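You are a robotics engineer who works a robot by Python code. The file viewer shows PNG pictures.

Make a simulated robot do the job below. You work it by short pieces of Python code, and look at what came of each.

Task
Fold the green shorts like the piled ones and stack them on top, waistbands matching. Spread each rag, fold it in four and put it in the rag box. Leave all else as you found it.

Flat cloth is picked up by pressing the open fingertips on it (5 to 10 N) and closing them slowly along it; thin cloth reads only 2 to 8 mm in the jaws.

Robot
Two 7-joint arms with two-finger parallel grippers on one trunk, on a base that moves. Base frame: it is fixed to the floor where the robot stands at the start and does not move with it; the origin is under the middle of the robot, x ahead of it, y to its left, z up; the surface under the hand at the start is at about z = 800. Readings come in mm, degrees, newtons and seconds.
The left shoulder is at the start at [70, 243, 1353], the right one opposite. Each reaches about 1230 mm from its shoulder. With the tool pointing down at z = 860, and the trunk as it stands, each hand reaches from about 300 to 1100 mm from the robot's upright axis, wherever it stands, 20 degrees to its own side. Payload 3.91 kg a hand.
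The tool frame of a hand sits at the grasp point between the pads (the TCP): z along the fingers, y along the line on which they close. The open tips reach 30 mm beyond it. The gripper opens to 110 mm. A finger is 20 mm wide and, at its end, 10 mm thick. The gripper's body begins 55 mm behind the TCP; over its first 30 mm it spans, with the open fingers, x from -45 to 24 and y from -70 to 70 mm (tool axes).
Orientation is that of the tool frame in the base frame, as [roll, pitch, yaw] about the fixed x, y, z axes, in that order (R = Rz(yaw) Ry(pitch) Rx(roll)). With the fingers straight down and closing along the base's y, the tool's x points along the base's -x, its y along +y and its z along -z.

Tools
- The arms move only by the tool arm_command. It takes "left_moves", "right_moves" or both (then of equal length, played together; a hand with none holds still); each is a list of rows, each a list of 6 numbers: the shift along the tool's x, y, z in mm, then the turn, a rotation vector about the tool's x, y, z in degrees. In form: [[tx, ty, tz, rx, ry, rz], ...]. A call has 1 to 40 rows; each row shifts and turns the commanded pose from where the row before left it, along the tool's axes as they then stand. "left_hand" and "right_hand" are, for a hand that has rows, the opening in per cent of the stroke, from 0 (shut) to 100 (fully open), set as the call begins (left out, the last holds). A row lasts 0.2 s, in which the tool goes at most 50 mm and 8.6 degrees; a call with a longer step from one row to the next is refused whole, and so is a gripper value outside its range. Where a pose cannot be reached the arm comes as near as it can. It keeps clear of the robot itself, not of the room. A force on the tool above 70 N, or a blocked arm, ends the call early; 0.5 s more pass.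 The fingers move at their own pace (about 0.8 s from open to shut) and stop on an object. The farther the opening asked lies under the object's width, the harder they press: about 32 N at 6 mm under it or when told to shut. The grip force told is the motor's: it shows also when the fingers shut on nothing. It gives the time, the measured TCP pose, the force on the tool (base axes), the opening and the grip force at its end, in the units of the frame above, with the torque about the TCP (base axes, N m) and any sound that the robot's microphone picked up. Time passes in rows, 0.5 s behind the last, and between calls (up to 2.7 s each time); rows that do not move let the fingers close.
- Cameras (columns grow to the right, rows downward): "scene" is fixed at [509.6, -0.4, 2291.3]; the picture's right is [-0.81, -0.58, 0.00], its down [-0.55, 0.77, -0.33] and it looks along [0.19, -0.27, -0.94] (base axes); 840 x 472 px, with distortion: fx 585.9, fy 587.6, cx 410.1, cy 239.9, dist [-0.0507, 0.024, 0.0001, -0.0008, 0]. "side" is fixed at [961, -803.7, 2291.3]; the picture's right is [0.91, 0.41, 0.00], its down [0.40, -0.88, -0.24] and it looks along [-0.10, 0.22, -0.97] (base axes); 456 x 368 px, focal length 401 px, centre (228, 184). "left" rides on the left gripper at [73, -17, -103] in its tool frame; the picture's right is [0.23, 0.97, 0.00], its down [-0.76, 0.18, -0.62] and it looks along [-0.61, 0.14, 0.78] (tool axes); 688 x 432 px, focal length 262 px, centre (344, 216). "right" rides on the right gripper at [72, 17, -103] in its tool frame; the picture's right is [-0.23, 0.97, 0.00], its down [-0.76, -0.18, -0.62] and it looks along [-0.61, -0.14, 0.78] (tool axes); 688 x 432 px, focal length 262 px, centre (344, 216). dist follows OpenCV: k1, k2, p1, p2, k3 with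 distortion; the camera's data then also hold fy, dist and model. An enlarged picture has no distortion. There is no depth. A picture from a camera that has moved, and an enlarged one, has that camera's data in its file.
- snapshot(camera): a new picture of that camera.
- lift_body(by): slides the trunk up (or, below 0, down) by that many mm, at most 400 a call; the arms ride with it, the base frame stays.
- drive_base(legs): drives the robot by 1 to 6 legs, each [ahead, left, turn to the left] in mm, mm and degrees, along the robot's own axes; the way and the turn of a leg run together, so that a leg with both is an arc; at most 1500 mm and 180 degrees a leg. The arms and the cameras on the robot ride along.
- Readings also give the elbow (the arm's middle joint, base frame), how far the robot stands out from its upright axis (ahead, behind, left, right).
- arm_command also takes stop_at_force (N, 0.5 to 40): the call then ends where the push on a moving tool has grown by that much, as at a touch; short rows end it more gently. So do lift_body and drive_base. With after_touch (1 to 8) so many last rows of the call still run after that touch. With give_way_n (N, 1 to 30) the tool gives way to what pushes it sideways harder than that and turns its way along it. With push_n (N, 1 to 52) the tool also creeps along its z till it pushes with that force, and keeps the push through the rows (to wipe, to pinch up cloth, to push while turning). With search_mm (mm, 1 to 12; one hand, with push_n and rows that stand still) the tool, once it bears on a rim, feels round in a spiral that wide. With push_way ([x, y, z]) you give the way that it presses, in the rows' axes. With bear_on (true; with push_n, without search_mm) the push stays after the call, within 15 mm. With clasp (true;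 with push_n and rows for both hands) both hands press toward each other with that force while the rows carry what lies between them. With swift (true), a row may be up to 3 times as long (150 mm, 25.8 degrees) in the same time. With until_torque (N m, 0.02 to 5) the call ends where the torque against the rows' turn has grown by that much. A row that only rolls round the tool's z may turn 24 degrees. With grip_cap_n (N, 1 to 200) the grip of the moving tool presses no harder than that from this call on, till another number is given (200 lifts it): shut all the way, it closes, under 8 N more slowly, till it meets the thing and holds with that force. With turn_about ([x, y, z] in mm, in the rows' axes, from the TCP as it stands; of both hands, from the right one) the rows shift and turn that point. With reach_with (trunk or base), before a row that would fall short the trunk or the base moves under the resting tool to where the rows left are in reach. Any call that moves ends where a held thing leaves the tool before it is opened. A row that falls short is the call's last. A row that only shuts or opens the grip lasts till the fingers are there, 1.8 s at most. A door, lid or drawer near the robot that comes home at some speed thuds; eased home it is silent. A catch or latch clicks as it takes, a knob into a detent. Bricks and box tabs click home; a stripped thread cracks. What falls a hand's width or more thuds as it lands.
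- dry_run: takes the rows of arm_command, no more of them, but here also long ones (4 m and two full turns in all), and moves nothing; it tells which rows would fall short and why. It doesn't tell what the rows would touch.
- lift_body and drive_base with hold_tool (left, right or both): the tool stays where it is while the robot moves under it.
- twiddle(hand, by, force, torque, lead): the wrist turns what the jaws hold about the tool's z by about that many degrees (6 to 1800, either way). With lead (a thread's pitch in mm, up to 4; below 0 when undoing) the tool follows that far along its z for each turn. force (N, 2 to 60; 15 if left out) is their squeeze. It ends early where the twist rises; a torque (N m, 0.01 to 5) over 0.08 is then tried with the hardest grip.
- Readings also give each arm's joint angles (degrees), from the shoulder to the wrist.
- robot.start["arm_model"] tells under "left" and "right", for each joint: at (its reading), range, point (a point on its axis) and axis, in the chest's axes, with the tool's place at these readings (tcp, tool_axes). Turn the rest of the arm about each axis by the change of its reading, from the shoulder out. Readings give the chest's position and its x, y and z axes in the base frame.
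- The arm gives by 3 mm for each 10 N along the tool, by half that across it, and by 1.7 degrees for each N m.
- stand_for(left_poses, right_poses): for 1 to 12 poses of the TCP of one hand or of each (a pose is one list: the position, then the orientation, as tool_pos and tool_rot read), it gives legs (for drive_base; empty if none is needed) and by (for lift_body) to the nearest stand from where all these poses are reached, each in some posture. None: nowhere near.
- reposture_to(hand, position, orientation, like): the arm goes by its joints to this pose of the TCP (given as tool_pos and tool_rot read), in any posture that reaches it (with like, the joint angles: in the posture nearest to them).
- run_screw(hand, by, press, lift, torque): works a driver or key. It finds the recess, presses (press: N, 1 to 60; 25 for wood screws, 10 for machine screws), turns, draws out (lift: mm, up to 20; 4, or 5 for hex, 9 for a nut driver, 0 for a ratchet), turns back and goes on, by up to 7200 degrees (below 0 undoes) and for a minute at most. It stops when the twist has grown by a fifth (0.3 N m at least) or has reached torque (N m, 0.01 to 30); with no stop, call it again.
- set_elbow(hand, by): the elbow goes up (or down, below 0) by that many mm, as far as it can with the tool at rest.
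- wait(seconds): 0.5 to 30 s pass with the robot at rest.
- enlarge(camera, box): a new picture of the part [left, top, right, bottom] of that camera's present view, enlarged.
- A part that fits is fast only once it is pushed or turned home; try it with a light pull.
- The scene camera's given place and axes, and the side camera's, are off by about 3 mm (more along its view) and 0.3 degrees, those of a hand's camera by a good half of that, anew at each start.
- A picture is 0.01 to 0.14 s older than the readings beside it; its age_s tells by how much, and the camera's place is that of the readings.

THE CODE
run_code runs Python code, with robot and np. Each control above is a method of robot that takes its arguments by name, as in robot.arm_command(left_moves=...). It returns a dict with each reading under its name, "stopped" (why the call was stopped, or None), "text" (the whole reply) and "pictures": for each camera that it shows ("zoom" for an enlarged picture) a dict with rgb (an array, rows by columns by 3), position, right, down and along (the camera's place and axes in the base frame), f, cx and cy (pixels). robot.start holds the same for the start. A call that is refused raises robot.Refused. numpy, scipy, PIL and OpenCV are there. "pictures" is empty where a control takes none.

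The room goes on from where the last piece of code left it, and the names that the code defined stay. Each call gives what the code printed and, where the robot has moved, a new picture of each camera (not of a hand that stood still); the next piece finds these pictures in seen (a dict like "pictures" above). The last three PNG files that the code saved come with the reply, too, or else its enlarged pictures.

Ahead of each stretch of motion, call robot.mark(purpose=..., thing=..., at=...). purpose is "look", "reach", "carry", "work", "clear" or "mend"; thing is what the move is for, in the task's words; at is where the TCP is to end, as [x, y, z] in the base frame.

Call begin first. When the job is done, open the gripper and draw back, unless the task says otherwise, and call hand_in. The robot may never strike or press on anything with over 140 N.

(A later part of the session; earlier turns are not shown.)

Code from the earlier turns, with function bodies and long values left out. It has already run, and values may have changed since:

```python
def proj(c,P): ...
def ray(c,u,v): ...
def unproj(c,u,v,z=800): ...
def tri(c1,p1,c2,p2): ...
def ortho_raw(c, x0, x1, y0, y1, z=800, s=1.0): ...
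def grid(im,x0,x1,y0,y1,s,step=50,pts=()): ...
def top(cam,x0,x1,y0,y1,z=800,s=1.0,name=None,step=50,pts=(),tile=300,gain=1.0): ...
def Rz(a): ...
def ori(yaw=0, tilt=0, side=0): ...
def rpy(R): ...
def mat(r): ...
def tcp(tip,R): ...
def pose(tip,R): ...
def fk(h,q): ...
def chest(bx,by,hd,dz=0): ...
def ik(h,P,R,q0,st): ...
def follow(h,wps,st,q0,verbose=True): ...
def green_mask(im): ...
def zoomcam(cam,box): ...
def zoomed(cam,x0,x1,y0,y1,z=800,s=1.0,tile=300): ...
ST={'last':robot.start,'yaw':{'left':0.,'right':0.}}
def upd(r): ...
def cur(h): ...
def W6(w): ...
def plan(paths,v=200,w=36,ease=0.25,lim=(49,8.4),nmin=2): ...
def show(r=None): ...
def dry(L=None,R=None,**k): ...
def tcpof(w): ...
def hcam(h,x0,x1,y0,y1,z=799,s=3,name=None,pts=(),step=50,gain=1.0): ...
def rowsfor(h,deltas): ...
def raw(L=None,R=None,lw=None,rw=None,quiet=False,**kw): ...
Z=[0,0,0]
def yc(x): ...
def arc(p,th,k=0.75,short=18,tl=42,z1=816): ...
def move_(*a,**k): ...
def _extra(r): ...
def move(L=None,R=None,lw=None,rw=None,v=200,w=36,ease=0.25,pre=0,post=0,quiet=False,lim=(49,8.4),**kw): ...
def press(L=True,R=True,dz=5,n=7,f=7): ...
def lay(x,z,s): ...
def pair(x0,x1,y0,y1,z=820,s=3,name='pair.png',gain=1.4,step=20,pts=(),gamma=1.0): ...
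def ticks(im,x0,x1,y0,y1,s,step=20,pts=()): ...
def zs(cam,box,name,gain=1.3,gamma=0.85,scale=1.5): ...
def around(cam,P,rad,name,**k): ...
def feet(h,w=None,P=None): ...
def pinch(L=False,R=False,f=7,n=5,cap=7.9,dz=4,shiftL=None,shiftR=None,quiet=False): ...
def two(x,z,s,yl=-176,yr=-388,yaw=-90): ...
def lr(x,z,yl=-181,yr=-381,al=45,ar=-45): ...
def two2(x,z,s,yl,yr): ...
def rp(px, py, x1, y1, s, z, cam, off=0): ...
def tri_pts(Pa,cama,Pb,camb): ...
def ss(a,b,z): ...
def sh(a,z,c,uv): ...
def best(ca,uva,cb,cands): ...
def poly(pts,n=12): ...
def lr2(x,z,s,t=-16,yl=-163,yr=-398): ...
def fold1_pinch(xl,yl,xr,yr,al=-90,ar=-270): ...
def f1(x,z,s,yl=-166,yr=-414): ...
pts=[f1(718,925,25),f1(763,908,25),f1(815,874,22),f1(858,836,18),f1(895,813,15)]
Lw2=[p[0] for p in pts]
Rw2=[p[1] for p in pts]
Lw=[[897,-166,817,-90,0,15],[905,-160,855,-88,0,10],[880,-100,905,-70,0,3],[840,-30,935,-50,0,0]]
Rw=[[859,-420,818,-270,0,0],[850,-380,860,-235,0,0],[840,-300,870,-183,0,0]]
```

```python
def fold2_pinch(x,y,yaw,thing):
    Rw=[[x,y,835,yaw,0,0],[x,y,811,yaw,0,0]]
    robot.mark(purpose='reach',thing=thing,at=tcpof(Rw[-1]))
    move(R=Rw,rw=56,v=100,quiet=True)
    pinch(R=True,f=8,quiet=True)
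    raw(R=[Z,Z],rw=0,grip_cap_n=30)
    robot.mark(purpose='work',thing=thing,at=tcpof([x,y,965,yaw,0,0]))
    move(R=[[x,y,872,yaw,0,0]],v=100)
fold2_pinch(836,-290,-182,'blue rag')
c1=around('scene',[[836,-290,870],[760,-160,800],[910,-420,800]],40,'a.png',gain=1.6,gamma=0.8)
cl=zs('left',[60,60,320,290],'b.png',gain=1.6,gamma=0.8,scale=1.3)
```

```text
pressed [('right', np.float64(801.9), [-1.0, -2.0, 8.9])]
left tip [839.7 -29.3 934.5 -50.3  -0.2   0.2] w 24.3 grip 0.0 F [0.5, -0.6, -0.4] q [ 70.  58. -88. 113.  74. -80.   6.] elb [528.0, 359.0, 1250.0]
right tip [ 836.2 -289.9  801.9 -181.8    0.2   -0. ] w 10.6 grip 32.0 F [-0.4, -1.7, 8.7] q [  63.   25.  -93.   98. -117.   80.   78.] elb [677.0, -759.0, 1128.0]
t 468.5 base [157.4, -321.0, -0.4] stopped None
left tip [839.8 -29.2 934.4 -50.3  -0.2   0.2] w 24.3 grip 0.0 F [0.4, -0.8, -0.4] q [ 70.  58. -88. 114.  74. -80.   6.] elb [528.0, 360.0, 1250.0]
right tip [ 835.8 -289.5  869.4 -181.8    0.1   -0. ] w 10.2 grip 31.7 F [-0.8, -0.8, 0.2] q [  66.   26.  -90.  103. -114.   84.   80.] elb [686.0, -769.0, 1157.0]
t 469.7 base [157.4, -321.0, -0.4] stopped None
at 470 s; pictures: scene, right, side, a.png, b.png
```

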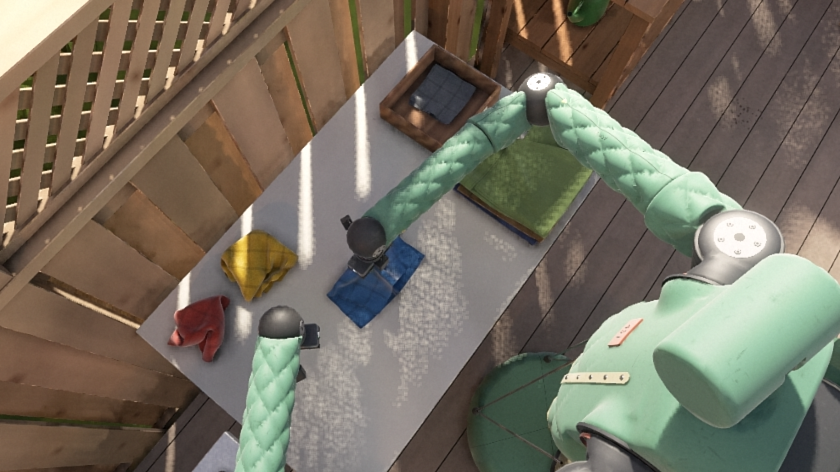

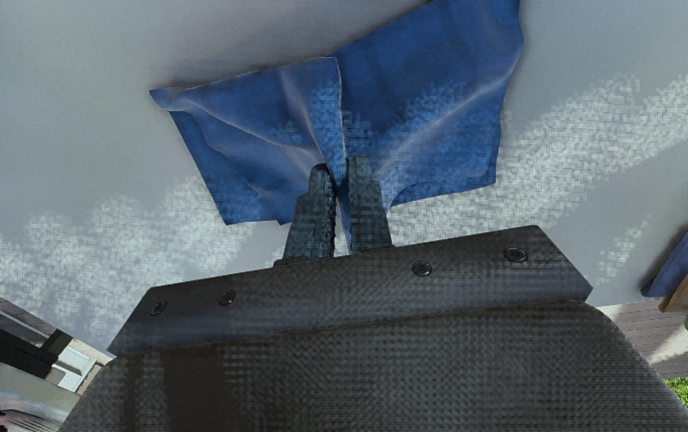

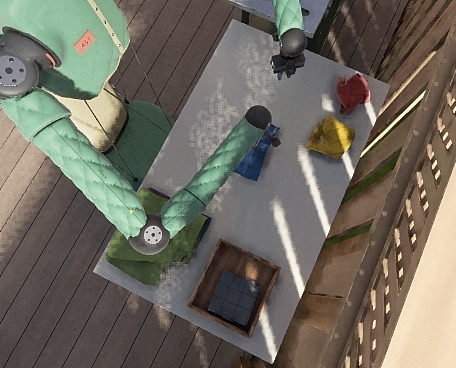

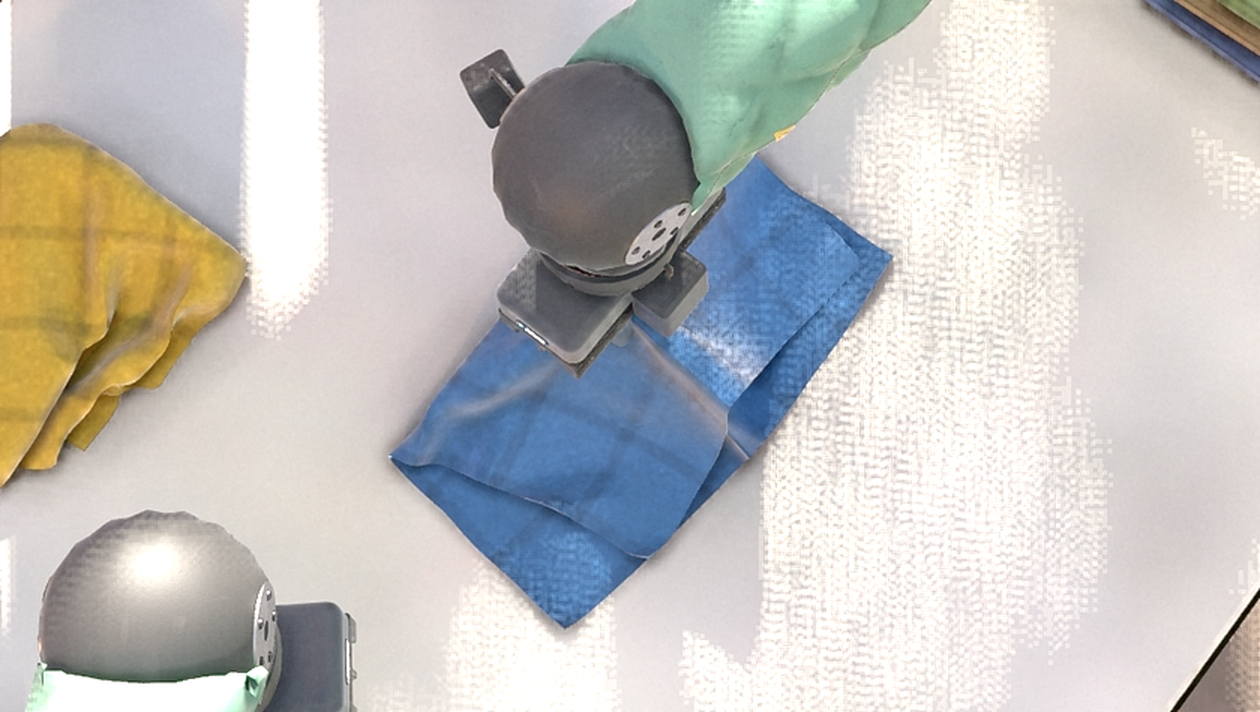

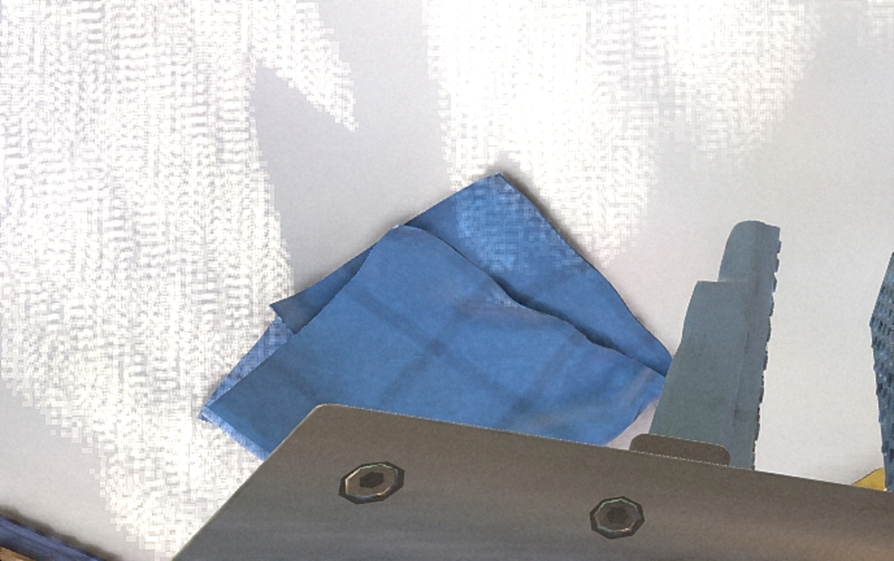

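```python
cr=zs('right',[280,130,410,270],'a.png',gain=2.0,gamma=0.8,scale=1.6)
pair(720,960,-470,-110,z=803,s=2.3,gain=1.5,gamma=0.8)
```

```text
at 470 s; pictures: a.png, pair.png
```

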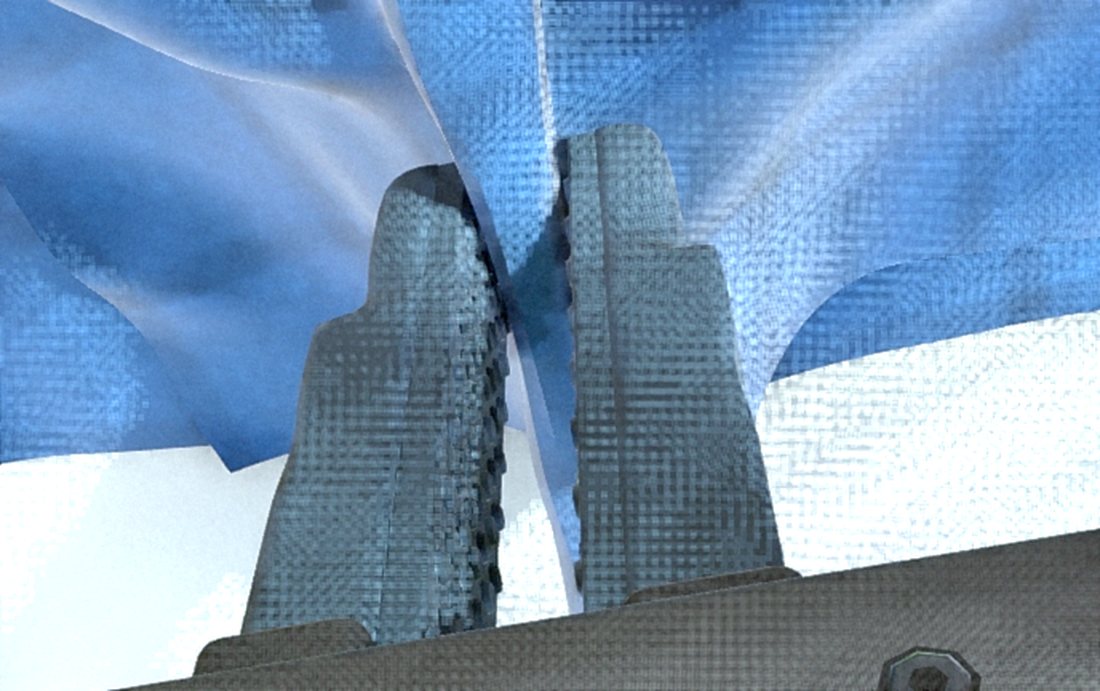

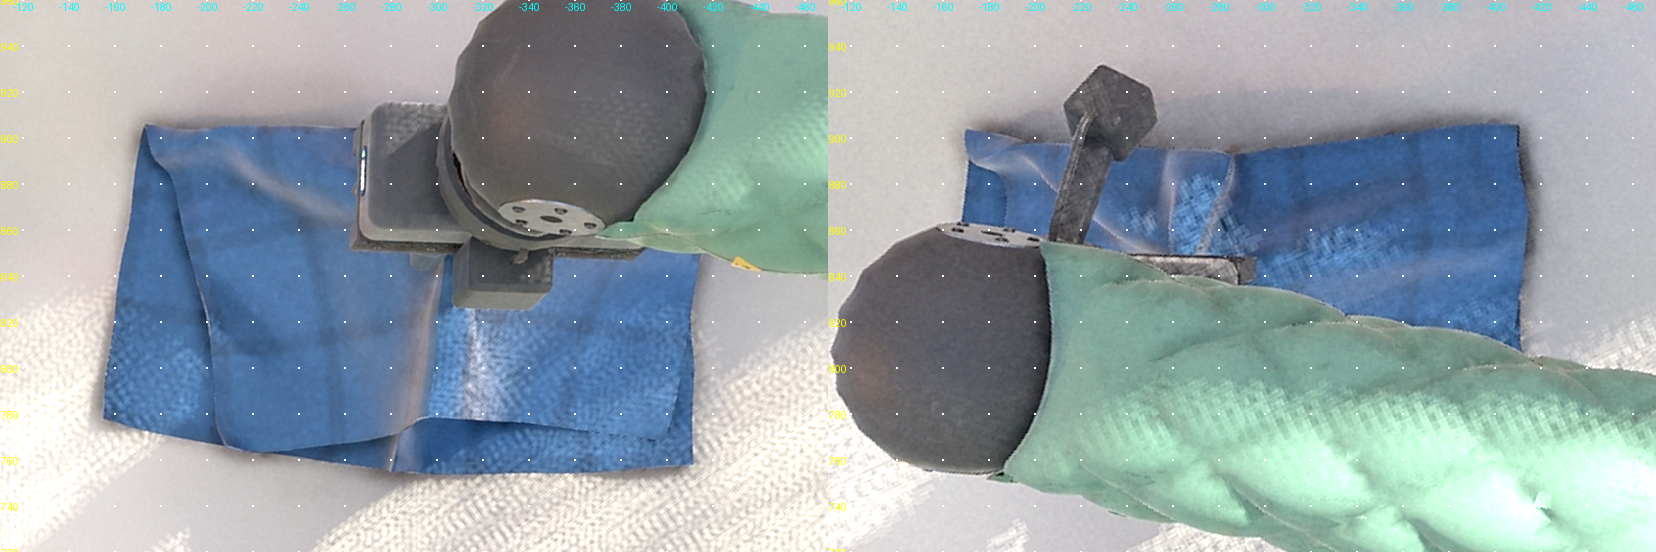

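```python
robot.mark(purpose='mend',thing='blue rag',at=tcpof([834,-288,802,-182,0,0]))
move(R=[[835,-288.5,818,-182,0,0]],v=80,quiet=True)
move(R=[[834,-288,812,-182,0,0]],rw=72,pre=2,v=60,quiet=True)
cr=zs('right',[100,20,600,270],'a.png',gain=1.8,gamma=0.8,scale=1.6)
pair(720,960,-470,-110,z=803,s=2.3,gain=1.5,gamma=0.8)
```

```text
at 474 s; pictures: scene, right, side, a.png, pair.png
```

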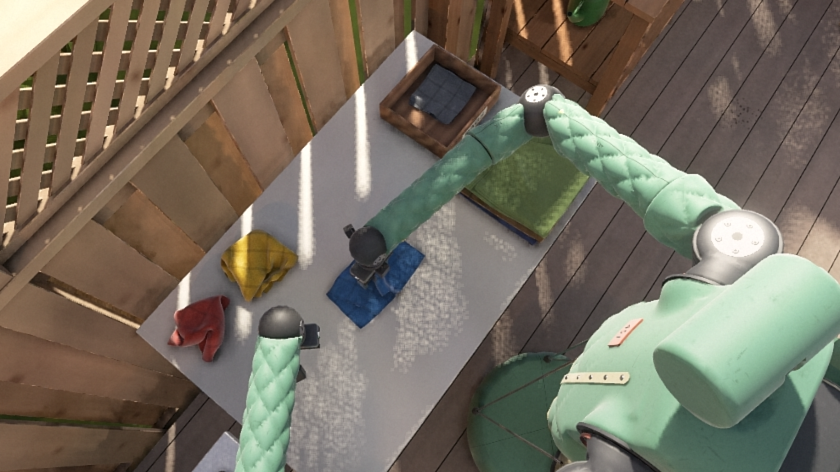

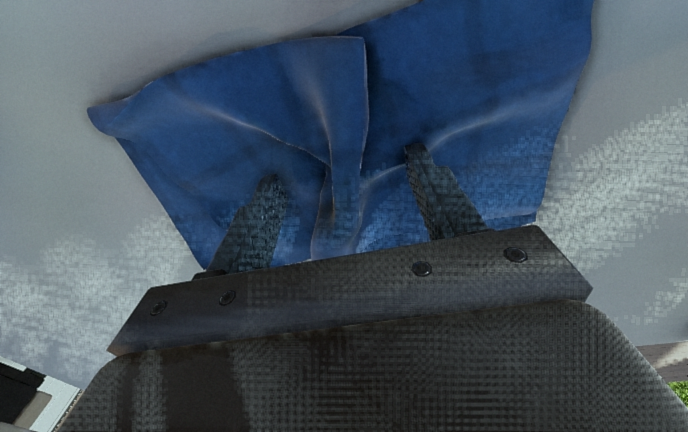

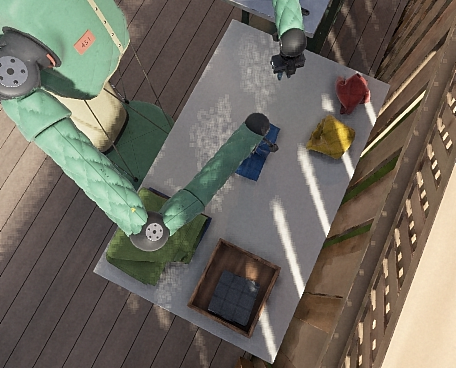

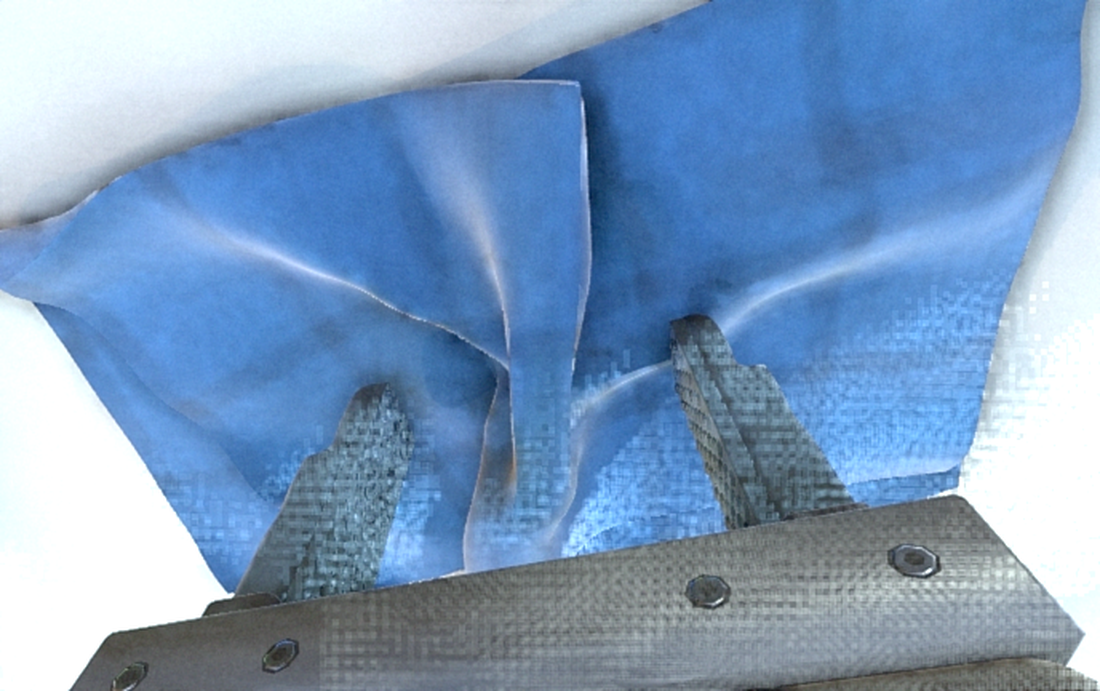

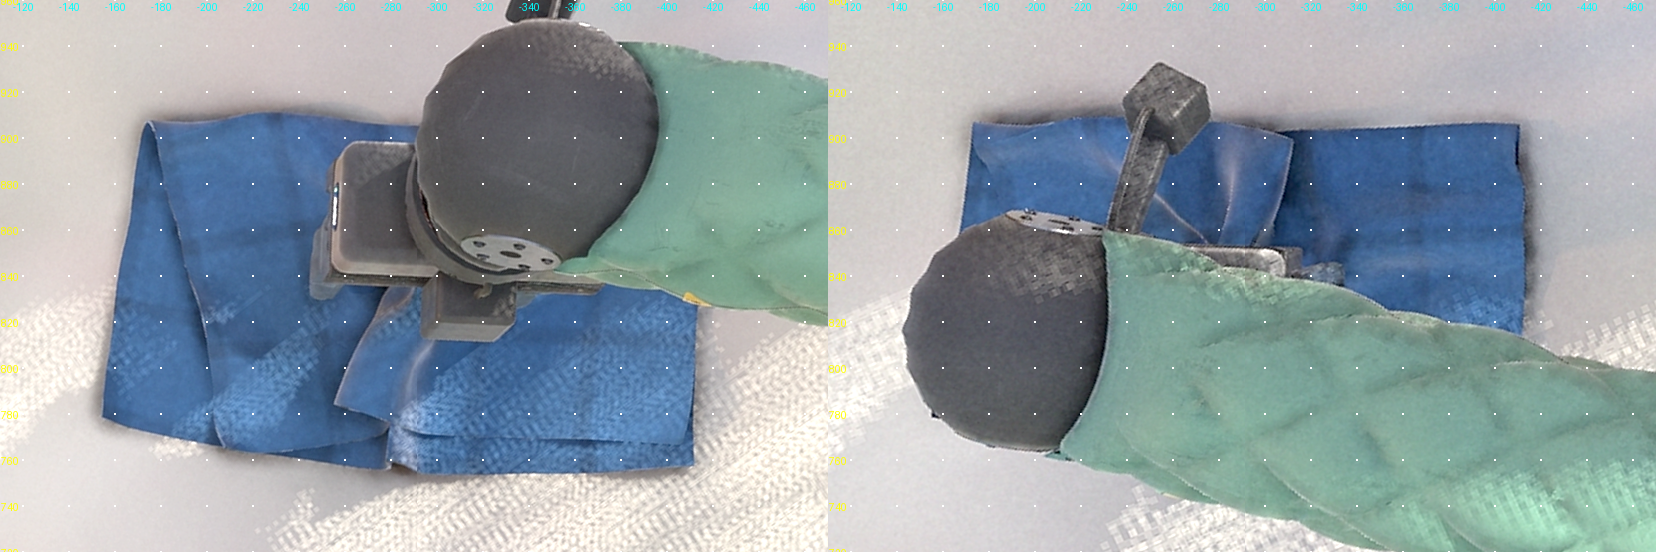

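```python
Rw=[[834,-288,860,-186,0,0],[835,-350,870,-240,0,0],[836,-380,835,-270,0,0],[836,-380,812,-270,0,0]]
Lw=[[839,-60,925,-55,0,0],[837,-170,880,-80,0,0],[836,-226,835,-90,0,0],[836,-226,812,-90,0,0]]
dry(L=Lw,R=Rw)
robot.mark(purpose='mend',thing='blue rag',at=tcpof(Lw[-1]))
move(L=Lw,R=Rw,lw=72,rw=72,v=170,w=42,quiet=True)
raw(L=[[0,0,-5]]+[Z]*4,R=[[0,0,-5]]+[Z]*4,push_n=4,quiet=True)
show()
raw(L=[[0,7,0]]*8+[Z],R=[[0,-2.5,0]]*8+[Z],push_n=4)
pair(720,960,-470,-110,z=803,s=2.3,gain=1.5,gamma=0.8)
```

```text
18 every row is in reach
left tip [ 837.3 -226.4  802.1  -89.7    0.    -0. ] w 71.7 grip 0.5 F [1.0, -0.4, 5.3] q [ 65.  37. -95. 104.  65. -76. -19.] elb [640.0, 217.0, 1165.0]
right tip [ 836.3 -380.5  802.4 -269.5    0.    -0. ] w 72.0 grip 0.1 F [-0.1, -0.1, 4.7] q [  54.   33.  -80.  103. -122.   86.  157.] elb [610.0, -829.0, 1081.0]
t 479.5 base [157.4, -321.0, -0.4] stopped None
left tip [ 836.8 -170.8  802.2  -89.7   -0.2    0.1] w 71.7 grip 0.1 F [0.7, -3.3, 3.6] q [ 65.  42. -95. 105.  65. -74. -22.] elb [612.0, 257.0, 1175.0]
right tip [ 836.6 -399.1  802.6 -269.4   -0.1   -0.1] w 72.0 grip 0.1 F [-0.8, 1.2, 3.1] q [  53.   35.  -80.  103. -122.   86.  156.] elb [602.0, -843.0, 1084.0]
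t 481.6 base [157.4, -321.0, -0.4] stopped None
at 482 s; pictures: scene, right, left, side, pair.png
```

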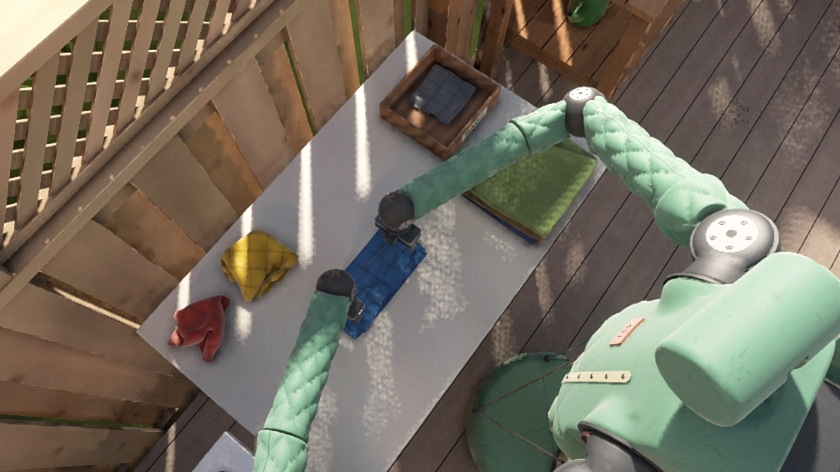

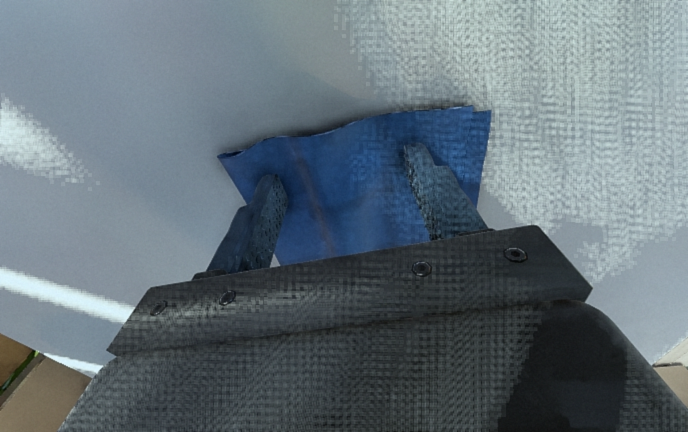

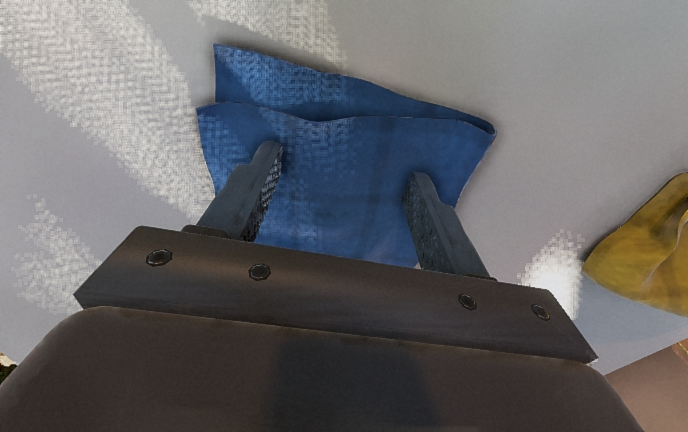

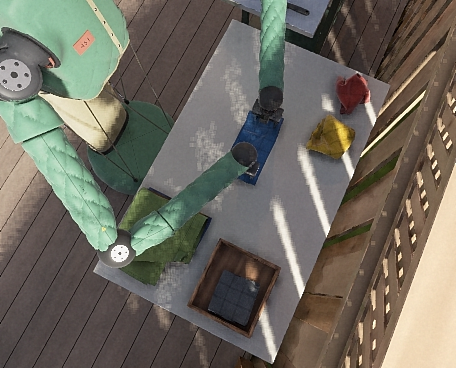

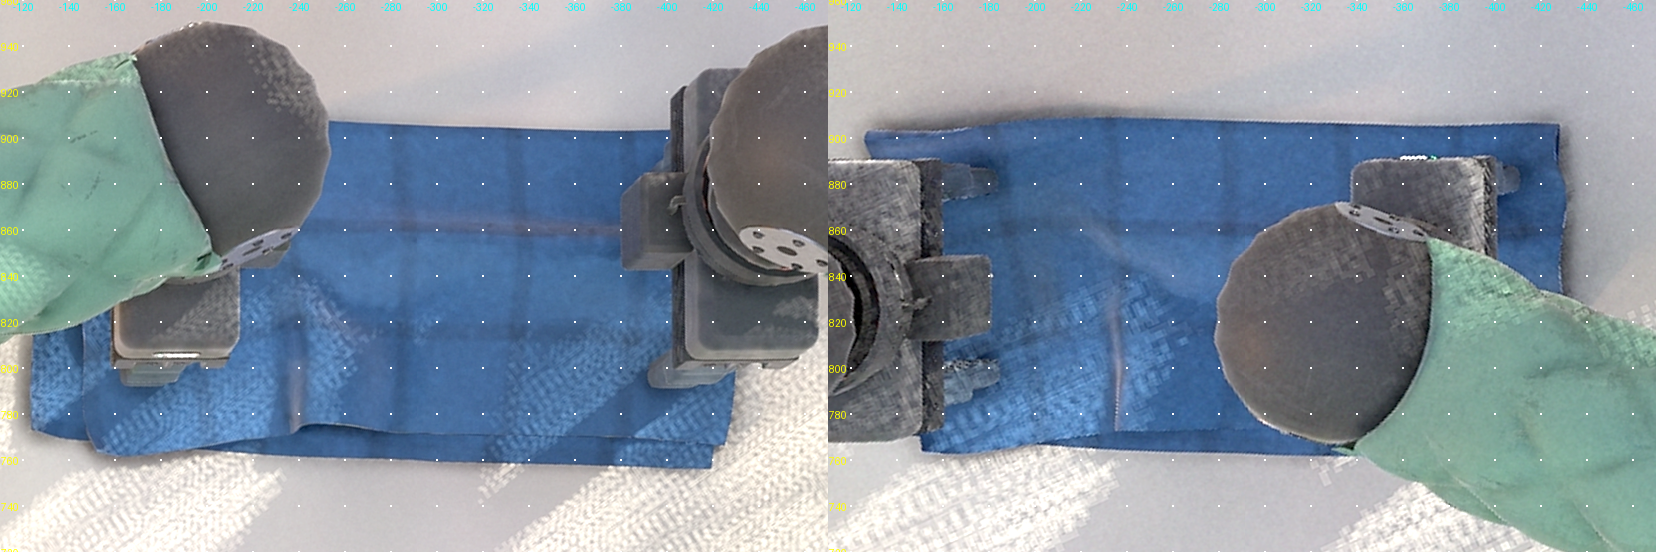

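```python
raw(L=[[0.6,5.5,0]]*4+[Z],R=[Z]*5,push_n=4,quiet=True)
Lw=[[839,-148,820,-90,0,0],[840,-110,880,-80,0,0],[840,-10,935,-50,0,0]]
Rw=[[836,-399,820,-270,0,0],[836,-365,862,-238,0,0],[835,-285,870,-183,0,0]]
robot.mark(purpose='reach',thing='blue rag',at=tcpof([835,-278,802,-182,0,0]))
move(L=Lw,R=Rw,v=170,w=42)
pair(720,960,-460,-100,z=803,s=2.3,gain=1.5,gamma=0.8)
hcam('right',740,940,-450,-110,z=803,s=3,step=20,gain=1.5);
```

```text
left tip [839.9  -9.6 933.5 -50.    0.2  -0.2] w 71.7 grip 0.0 F [0.2, -0.8, -0.7] q [ 69.  60. -86. 113.  74. -81.   5.] elb [516.0, 367.0, 1248.0]
right tip [ 835.1 -285.6  868.1 -183.5    0.4   -0.1] w 72.0 grip 0.0 F [-0.6, -0.7, 0.4] q [  66.   26.  -89.  103. -114.   85.   81.] elb [685.0, -766.0, 1150.0]
t 487.1 base [157.4, -321.0, -0.4] stopped None
at 487 s; pictures: scene, right, left, side, pair.png, h_right.png
```

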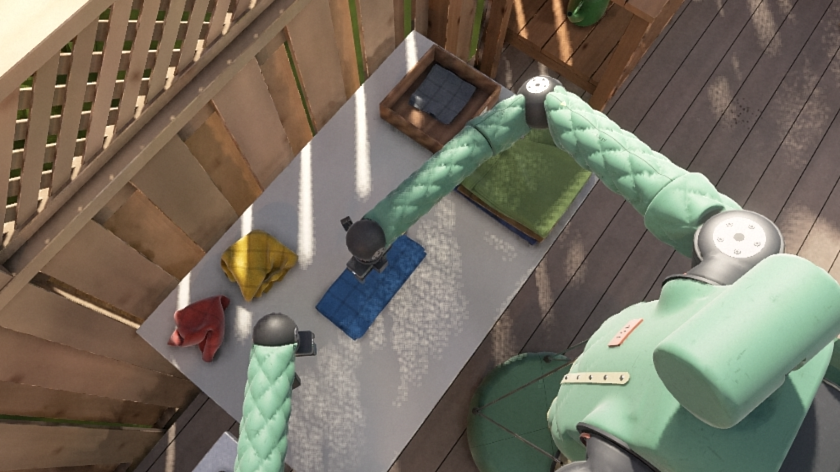

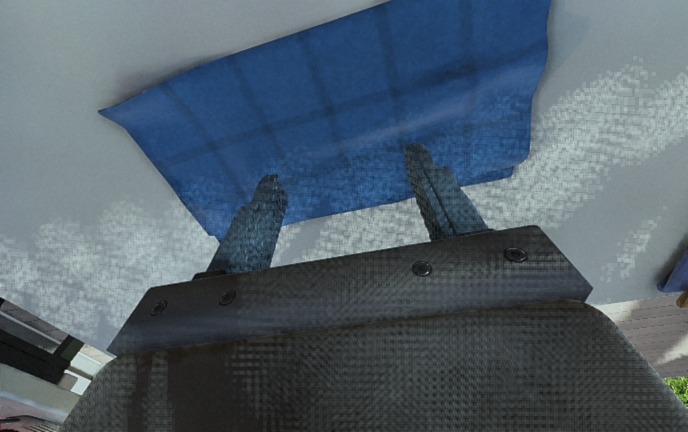

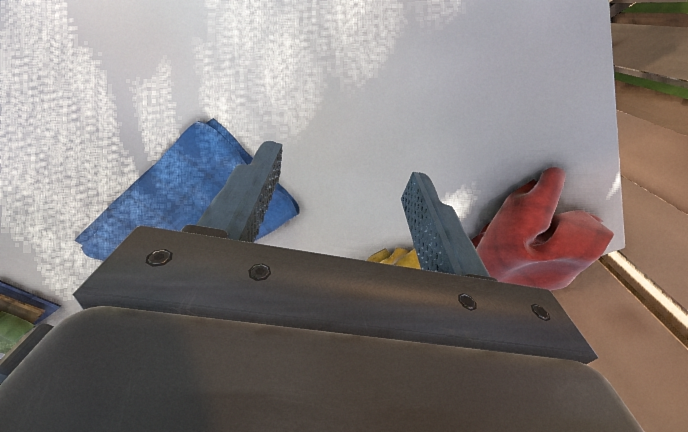

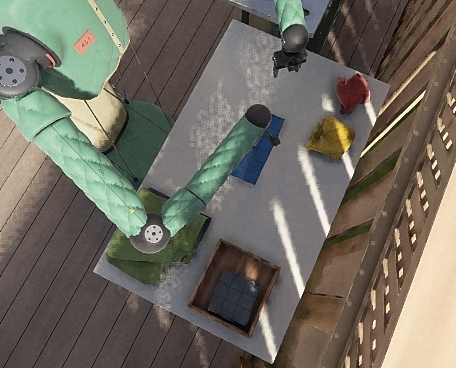

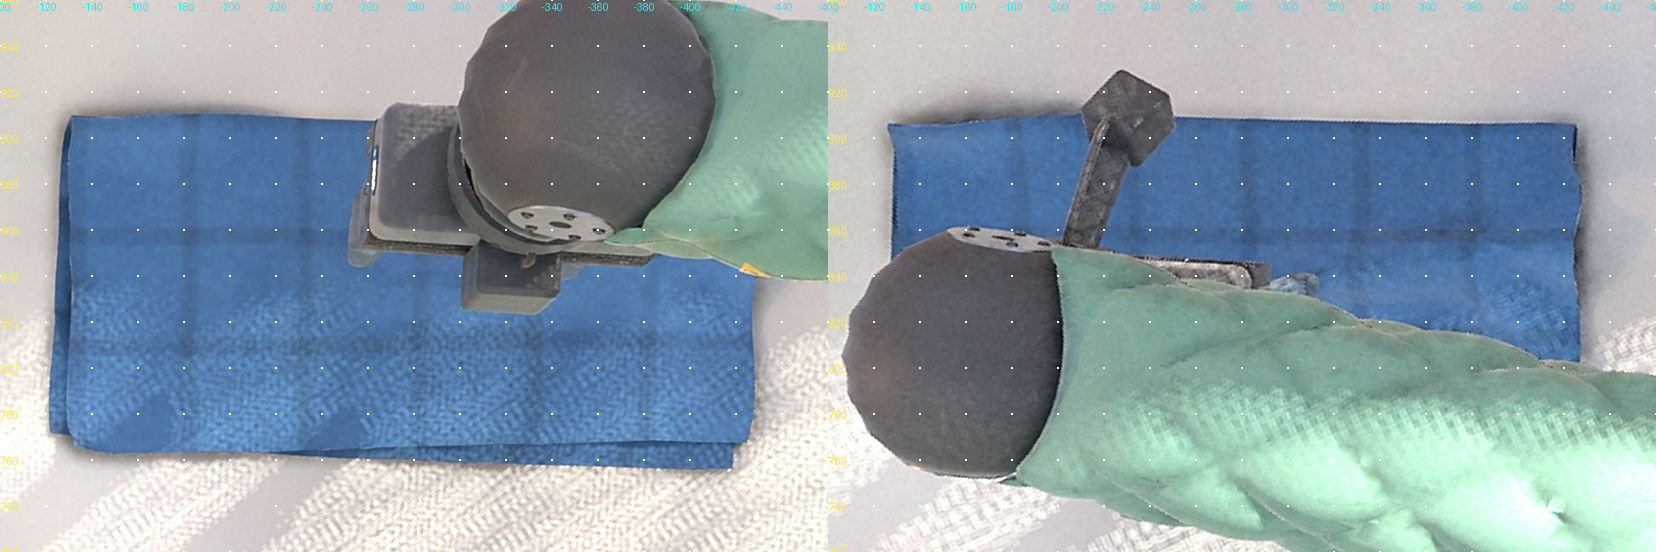

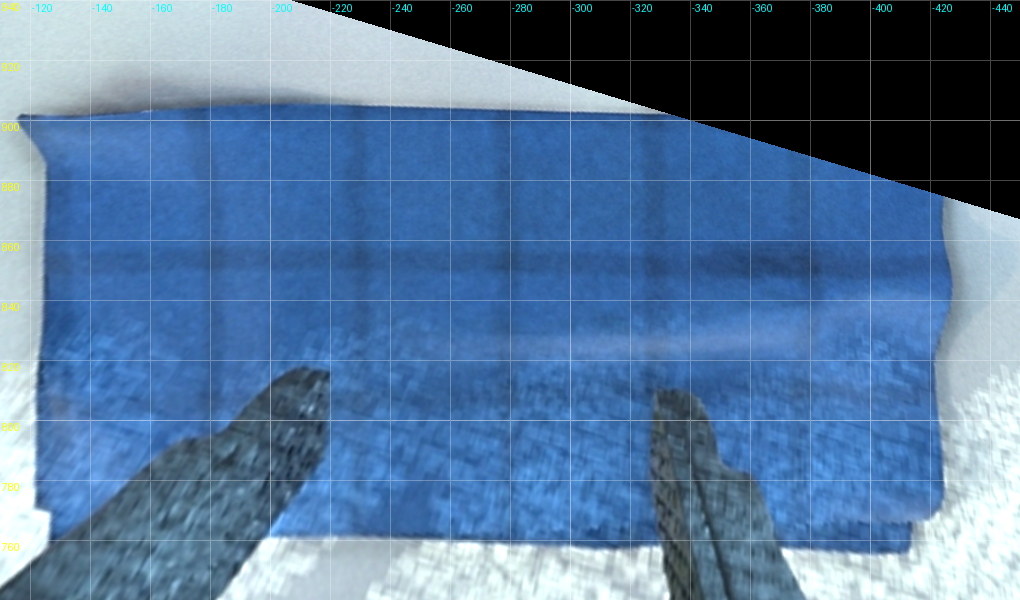

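```python
def fold2_pinch(x,y,yaw,thing,op=86,purpose='reach'):
    Rw=[[x,y,835,yaw,0,0],[x,y,811,yaw,0,0]]
    robot.mark(purpose=purpose,thing=thing,at=tcpof(Rw[-1]))
    move(R=Rw,rw=op,v=100,quiet=True)
    pinch(R=True,f=8,quiet=True)
    raw(R=[Z,Z],rw=0,grip_cap_n=30)
    global crp; crp=zs('right',[130,20,560,270],'c.png',gain=1.8,gamma=0.8,scale=1.4)
    robot.mark(purpose='work',thing=thing,at=tcpof([x,y,955,yaw,0,0]))
    move(R=[[x,y,848,yaw,0,0]],v=90)
fold2_pinch(833,-274,-181.3,'blue rag')
pair(720,960,-430,-120,z=803,s=2.5,gain=1.5,gamma=0.8)
cl=zs('left',[60,60,320,290],'b.png',gain=1.6,gamma=0.8,scale=1.3)
```

```text
pressed [('right', np.float64(801.9), [-0.3, -0.7, 9.4])]
left tip [840.   -9.2 933.9 -50.1   0.2  -0.2] w 71.7 grip 0.1 F [0.5, -0.7, -0.4] q [ 70.  60. -87. 113.  74. -80.   5.] elb [518.0, 367.0, 1253.0]
right tip [ 833.4 -273.8  801.8 -181.1    0.1   -0.1] w 10.6 grip 30.5 F [-2.3, -2.0, 9.7] q [  63.   23.  -92.   98. -117.   81.   78.] elb [679.0, -746.0, 1122.0]
t 496.2 base [157.4, -321.0, -0.4] stopped None
left tip [840.2  -9.1 933.9 -50.1   0.2  -0.2] w 71.7 grip 0.2 F [0.5, -0.8, -0.1] q [ 70.  60. -87. 113.  74. -80.   5.] elb [517.0, 367.0, 1254.0]
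right tip [ 833.1 -274.4  845.2 -181.1    0.1   -0.1] w 10.2 grip 30.2 F [-0.7, -0.7, 0.2] q [  65.   24.  -90.  101. -115.   84.   79.] elb [685.0, -753.0, 1140.0]
t 497.3 base [157.4, -321.0, -0.4] stopped None
at 497 s; pictures: scene, right, side, c.png, pair.png, b.png
```

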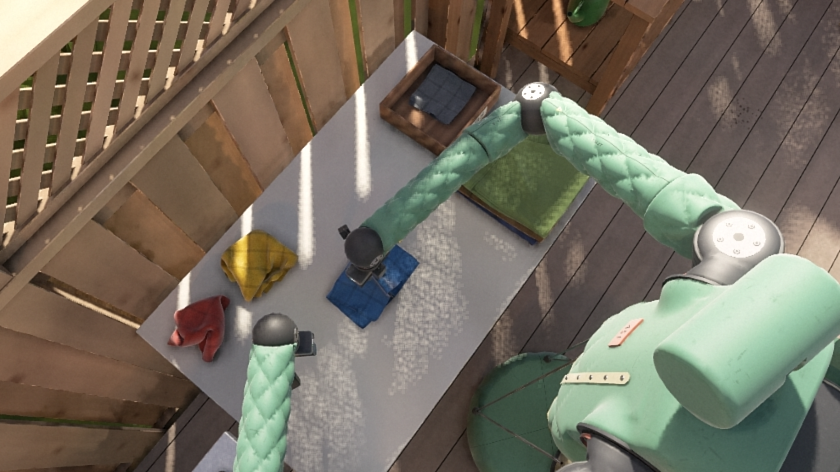

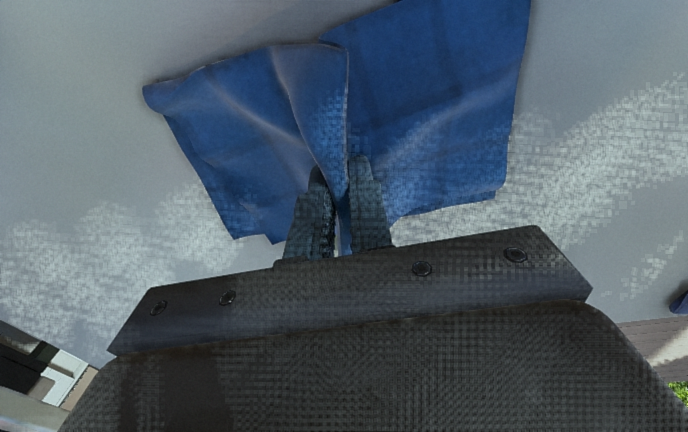

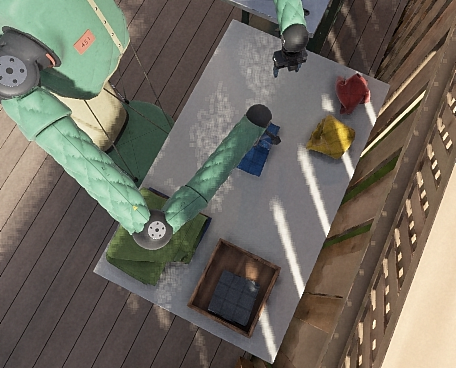

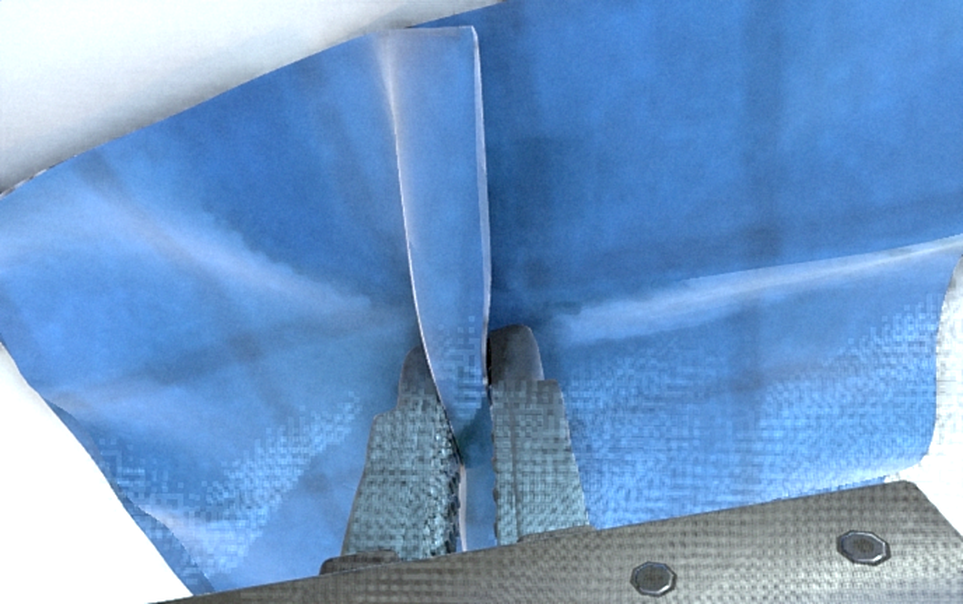

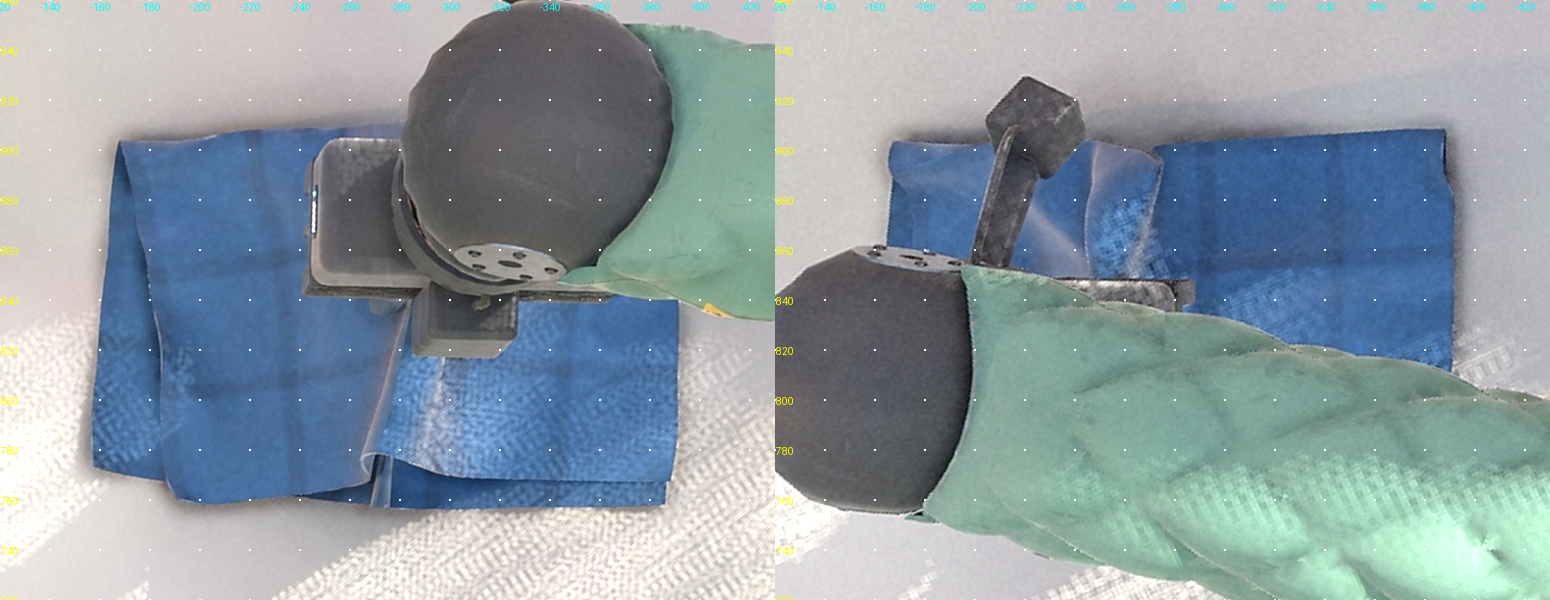

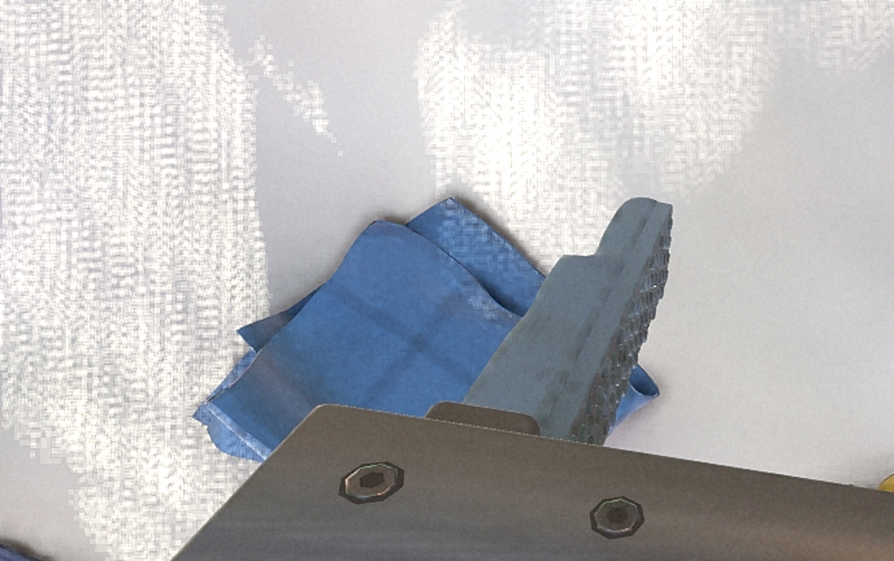

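```python
robot.mark(purpose='mend',thing='blue rag',at=tcpof([833,-274,802,-181,0,0]))
move(R=[[833,-274,828,-181.3,0,0]],v=60,quiet=True)
move(R=[[833,-273,809,-181.3,0,0]],rw=28,pre=1,v=50,quiet=True)
raw(R=[[0,0,-4]]+[Z]*4,push_n=4,quiet=True)
print(cur('right').round(1),ST['last']['right_ft_force'])
raw(R=[Z]*5,rw=109,push_n=4)
pair(720,960,-450,-110,z=803,s=2.3,gain=1.5,gamma=0.8)
```

```text
[ 833.5 -272.9  802.  -181.1    0.    -0.1] [0.2, -0.9, 4.6]
left tip [840.1  -9.2 933.8 -50.1   0.2  -0.2] w 71.7 grip 0.1 F [0.5, -0.7, -0.2] q [ 70.  60. -87. 113.  74. -80.   5.] elb [517.0, 367.0, 1253.0]
right tip [ 833.5 -272.8  802.  -181.1   -0.1   -0.1] w 109.1 grip 0.0 F [-0.7, -1.4, 4.6] q [  62.   23.  -92.   98. -117.   81.   78.] elb [678.9, -745.0, 1120.0]
t 502.7 base [157.4, -321.0, -0.4] stopped None
at 503 s; pictures: scene, right, side, pair.png
```

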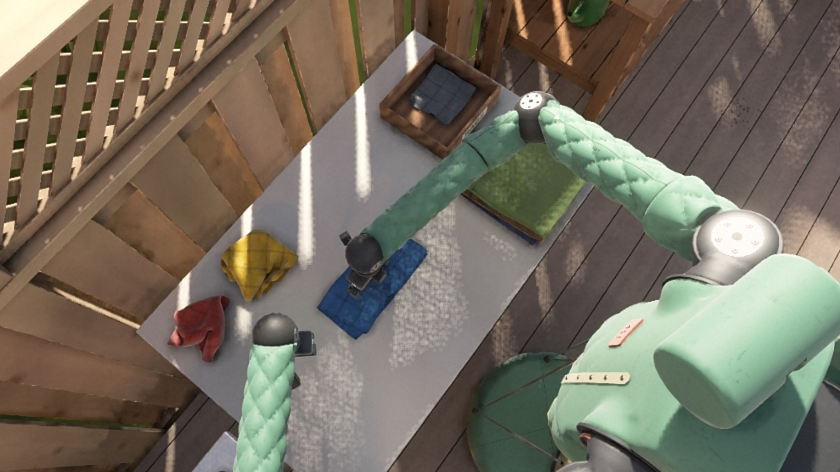

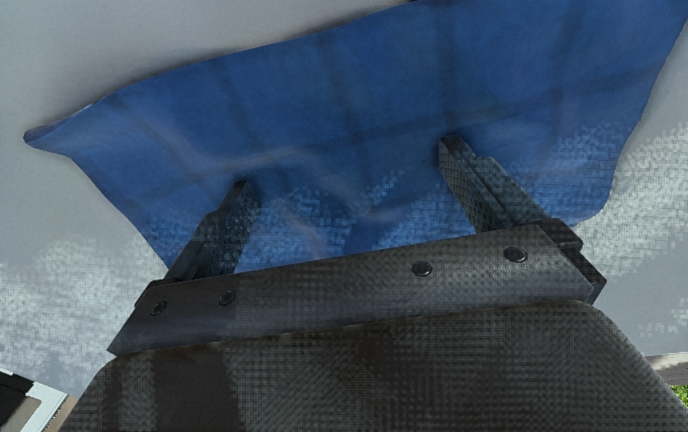

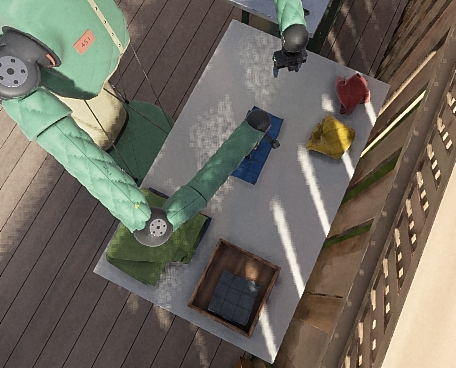

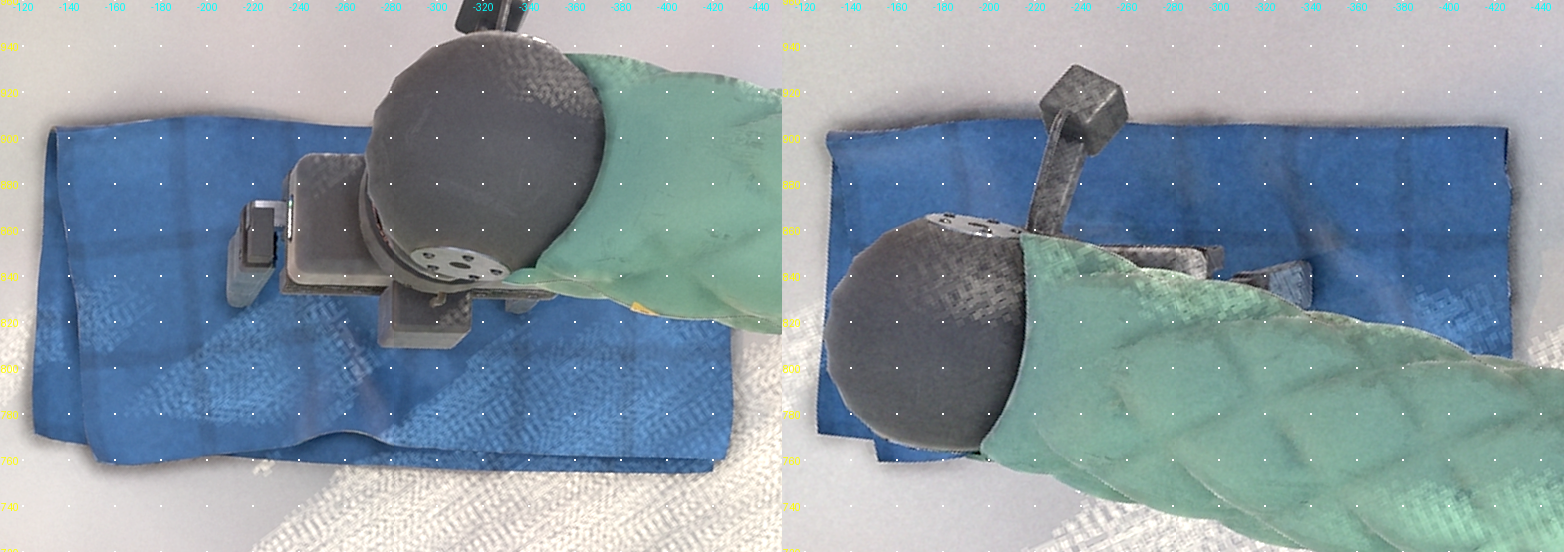

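```python
Rw=[[838,-273,822,-181,0,0],[880,-276,832,-181,-6,0],[891,-276,824,-181,-7,0],[891,-276,812,-181,-7,0]]
Lw=[[810,-70,915,-35,0,0],[775,-200,870,-8,-6,0],[779,-282,832,-1,-7,0],[779,-284,812,-1,-7,0]]
dry(L=Lw,R=Rw)
```

```text
12 every row is in reach
at 503 s; pictures: scene, side
```

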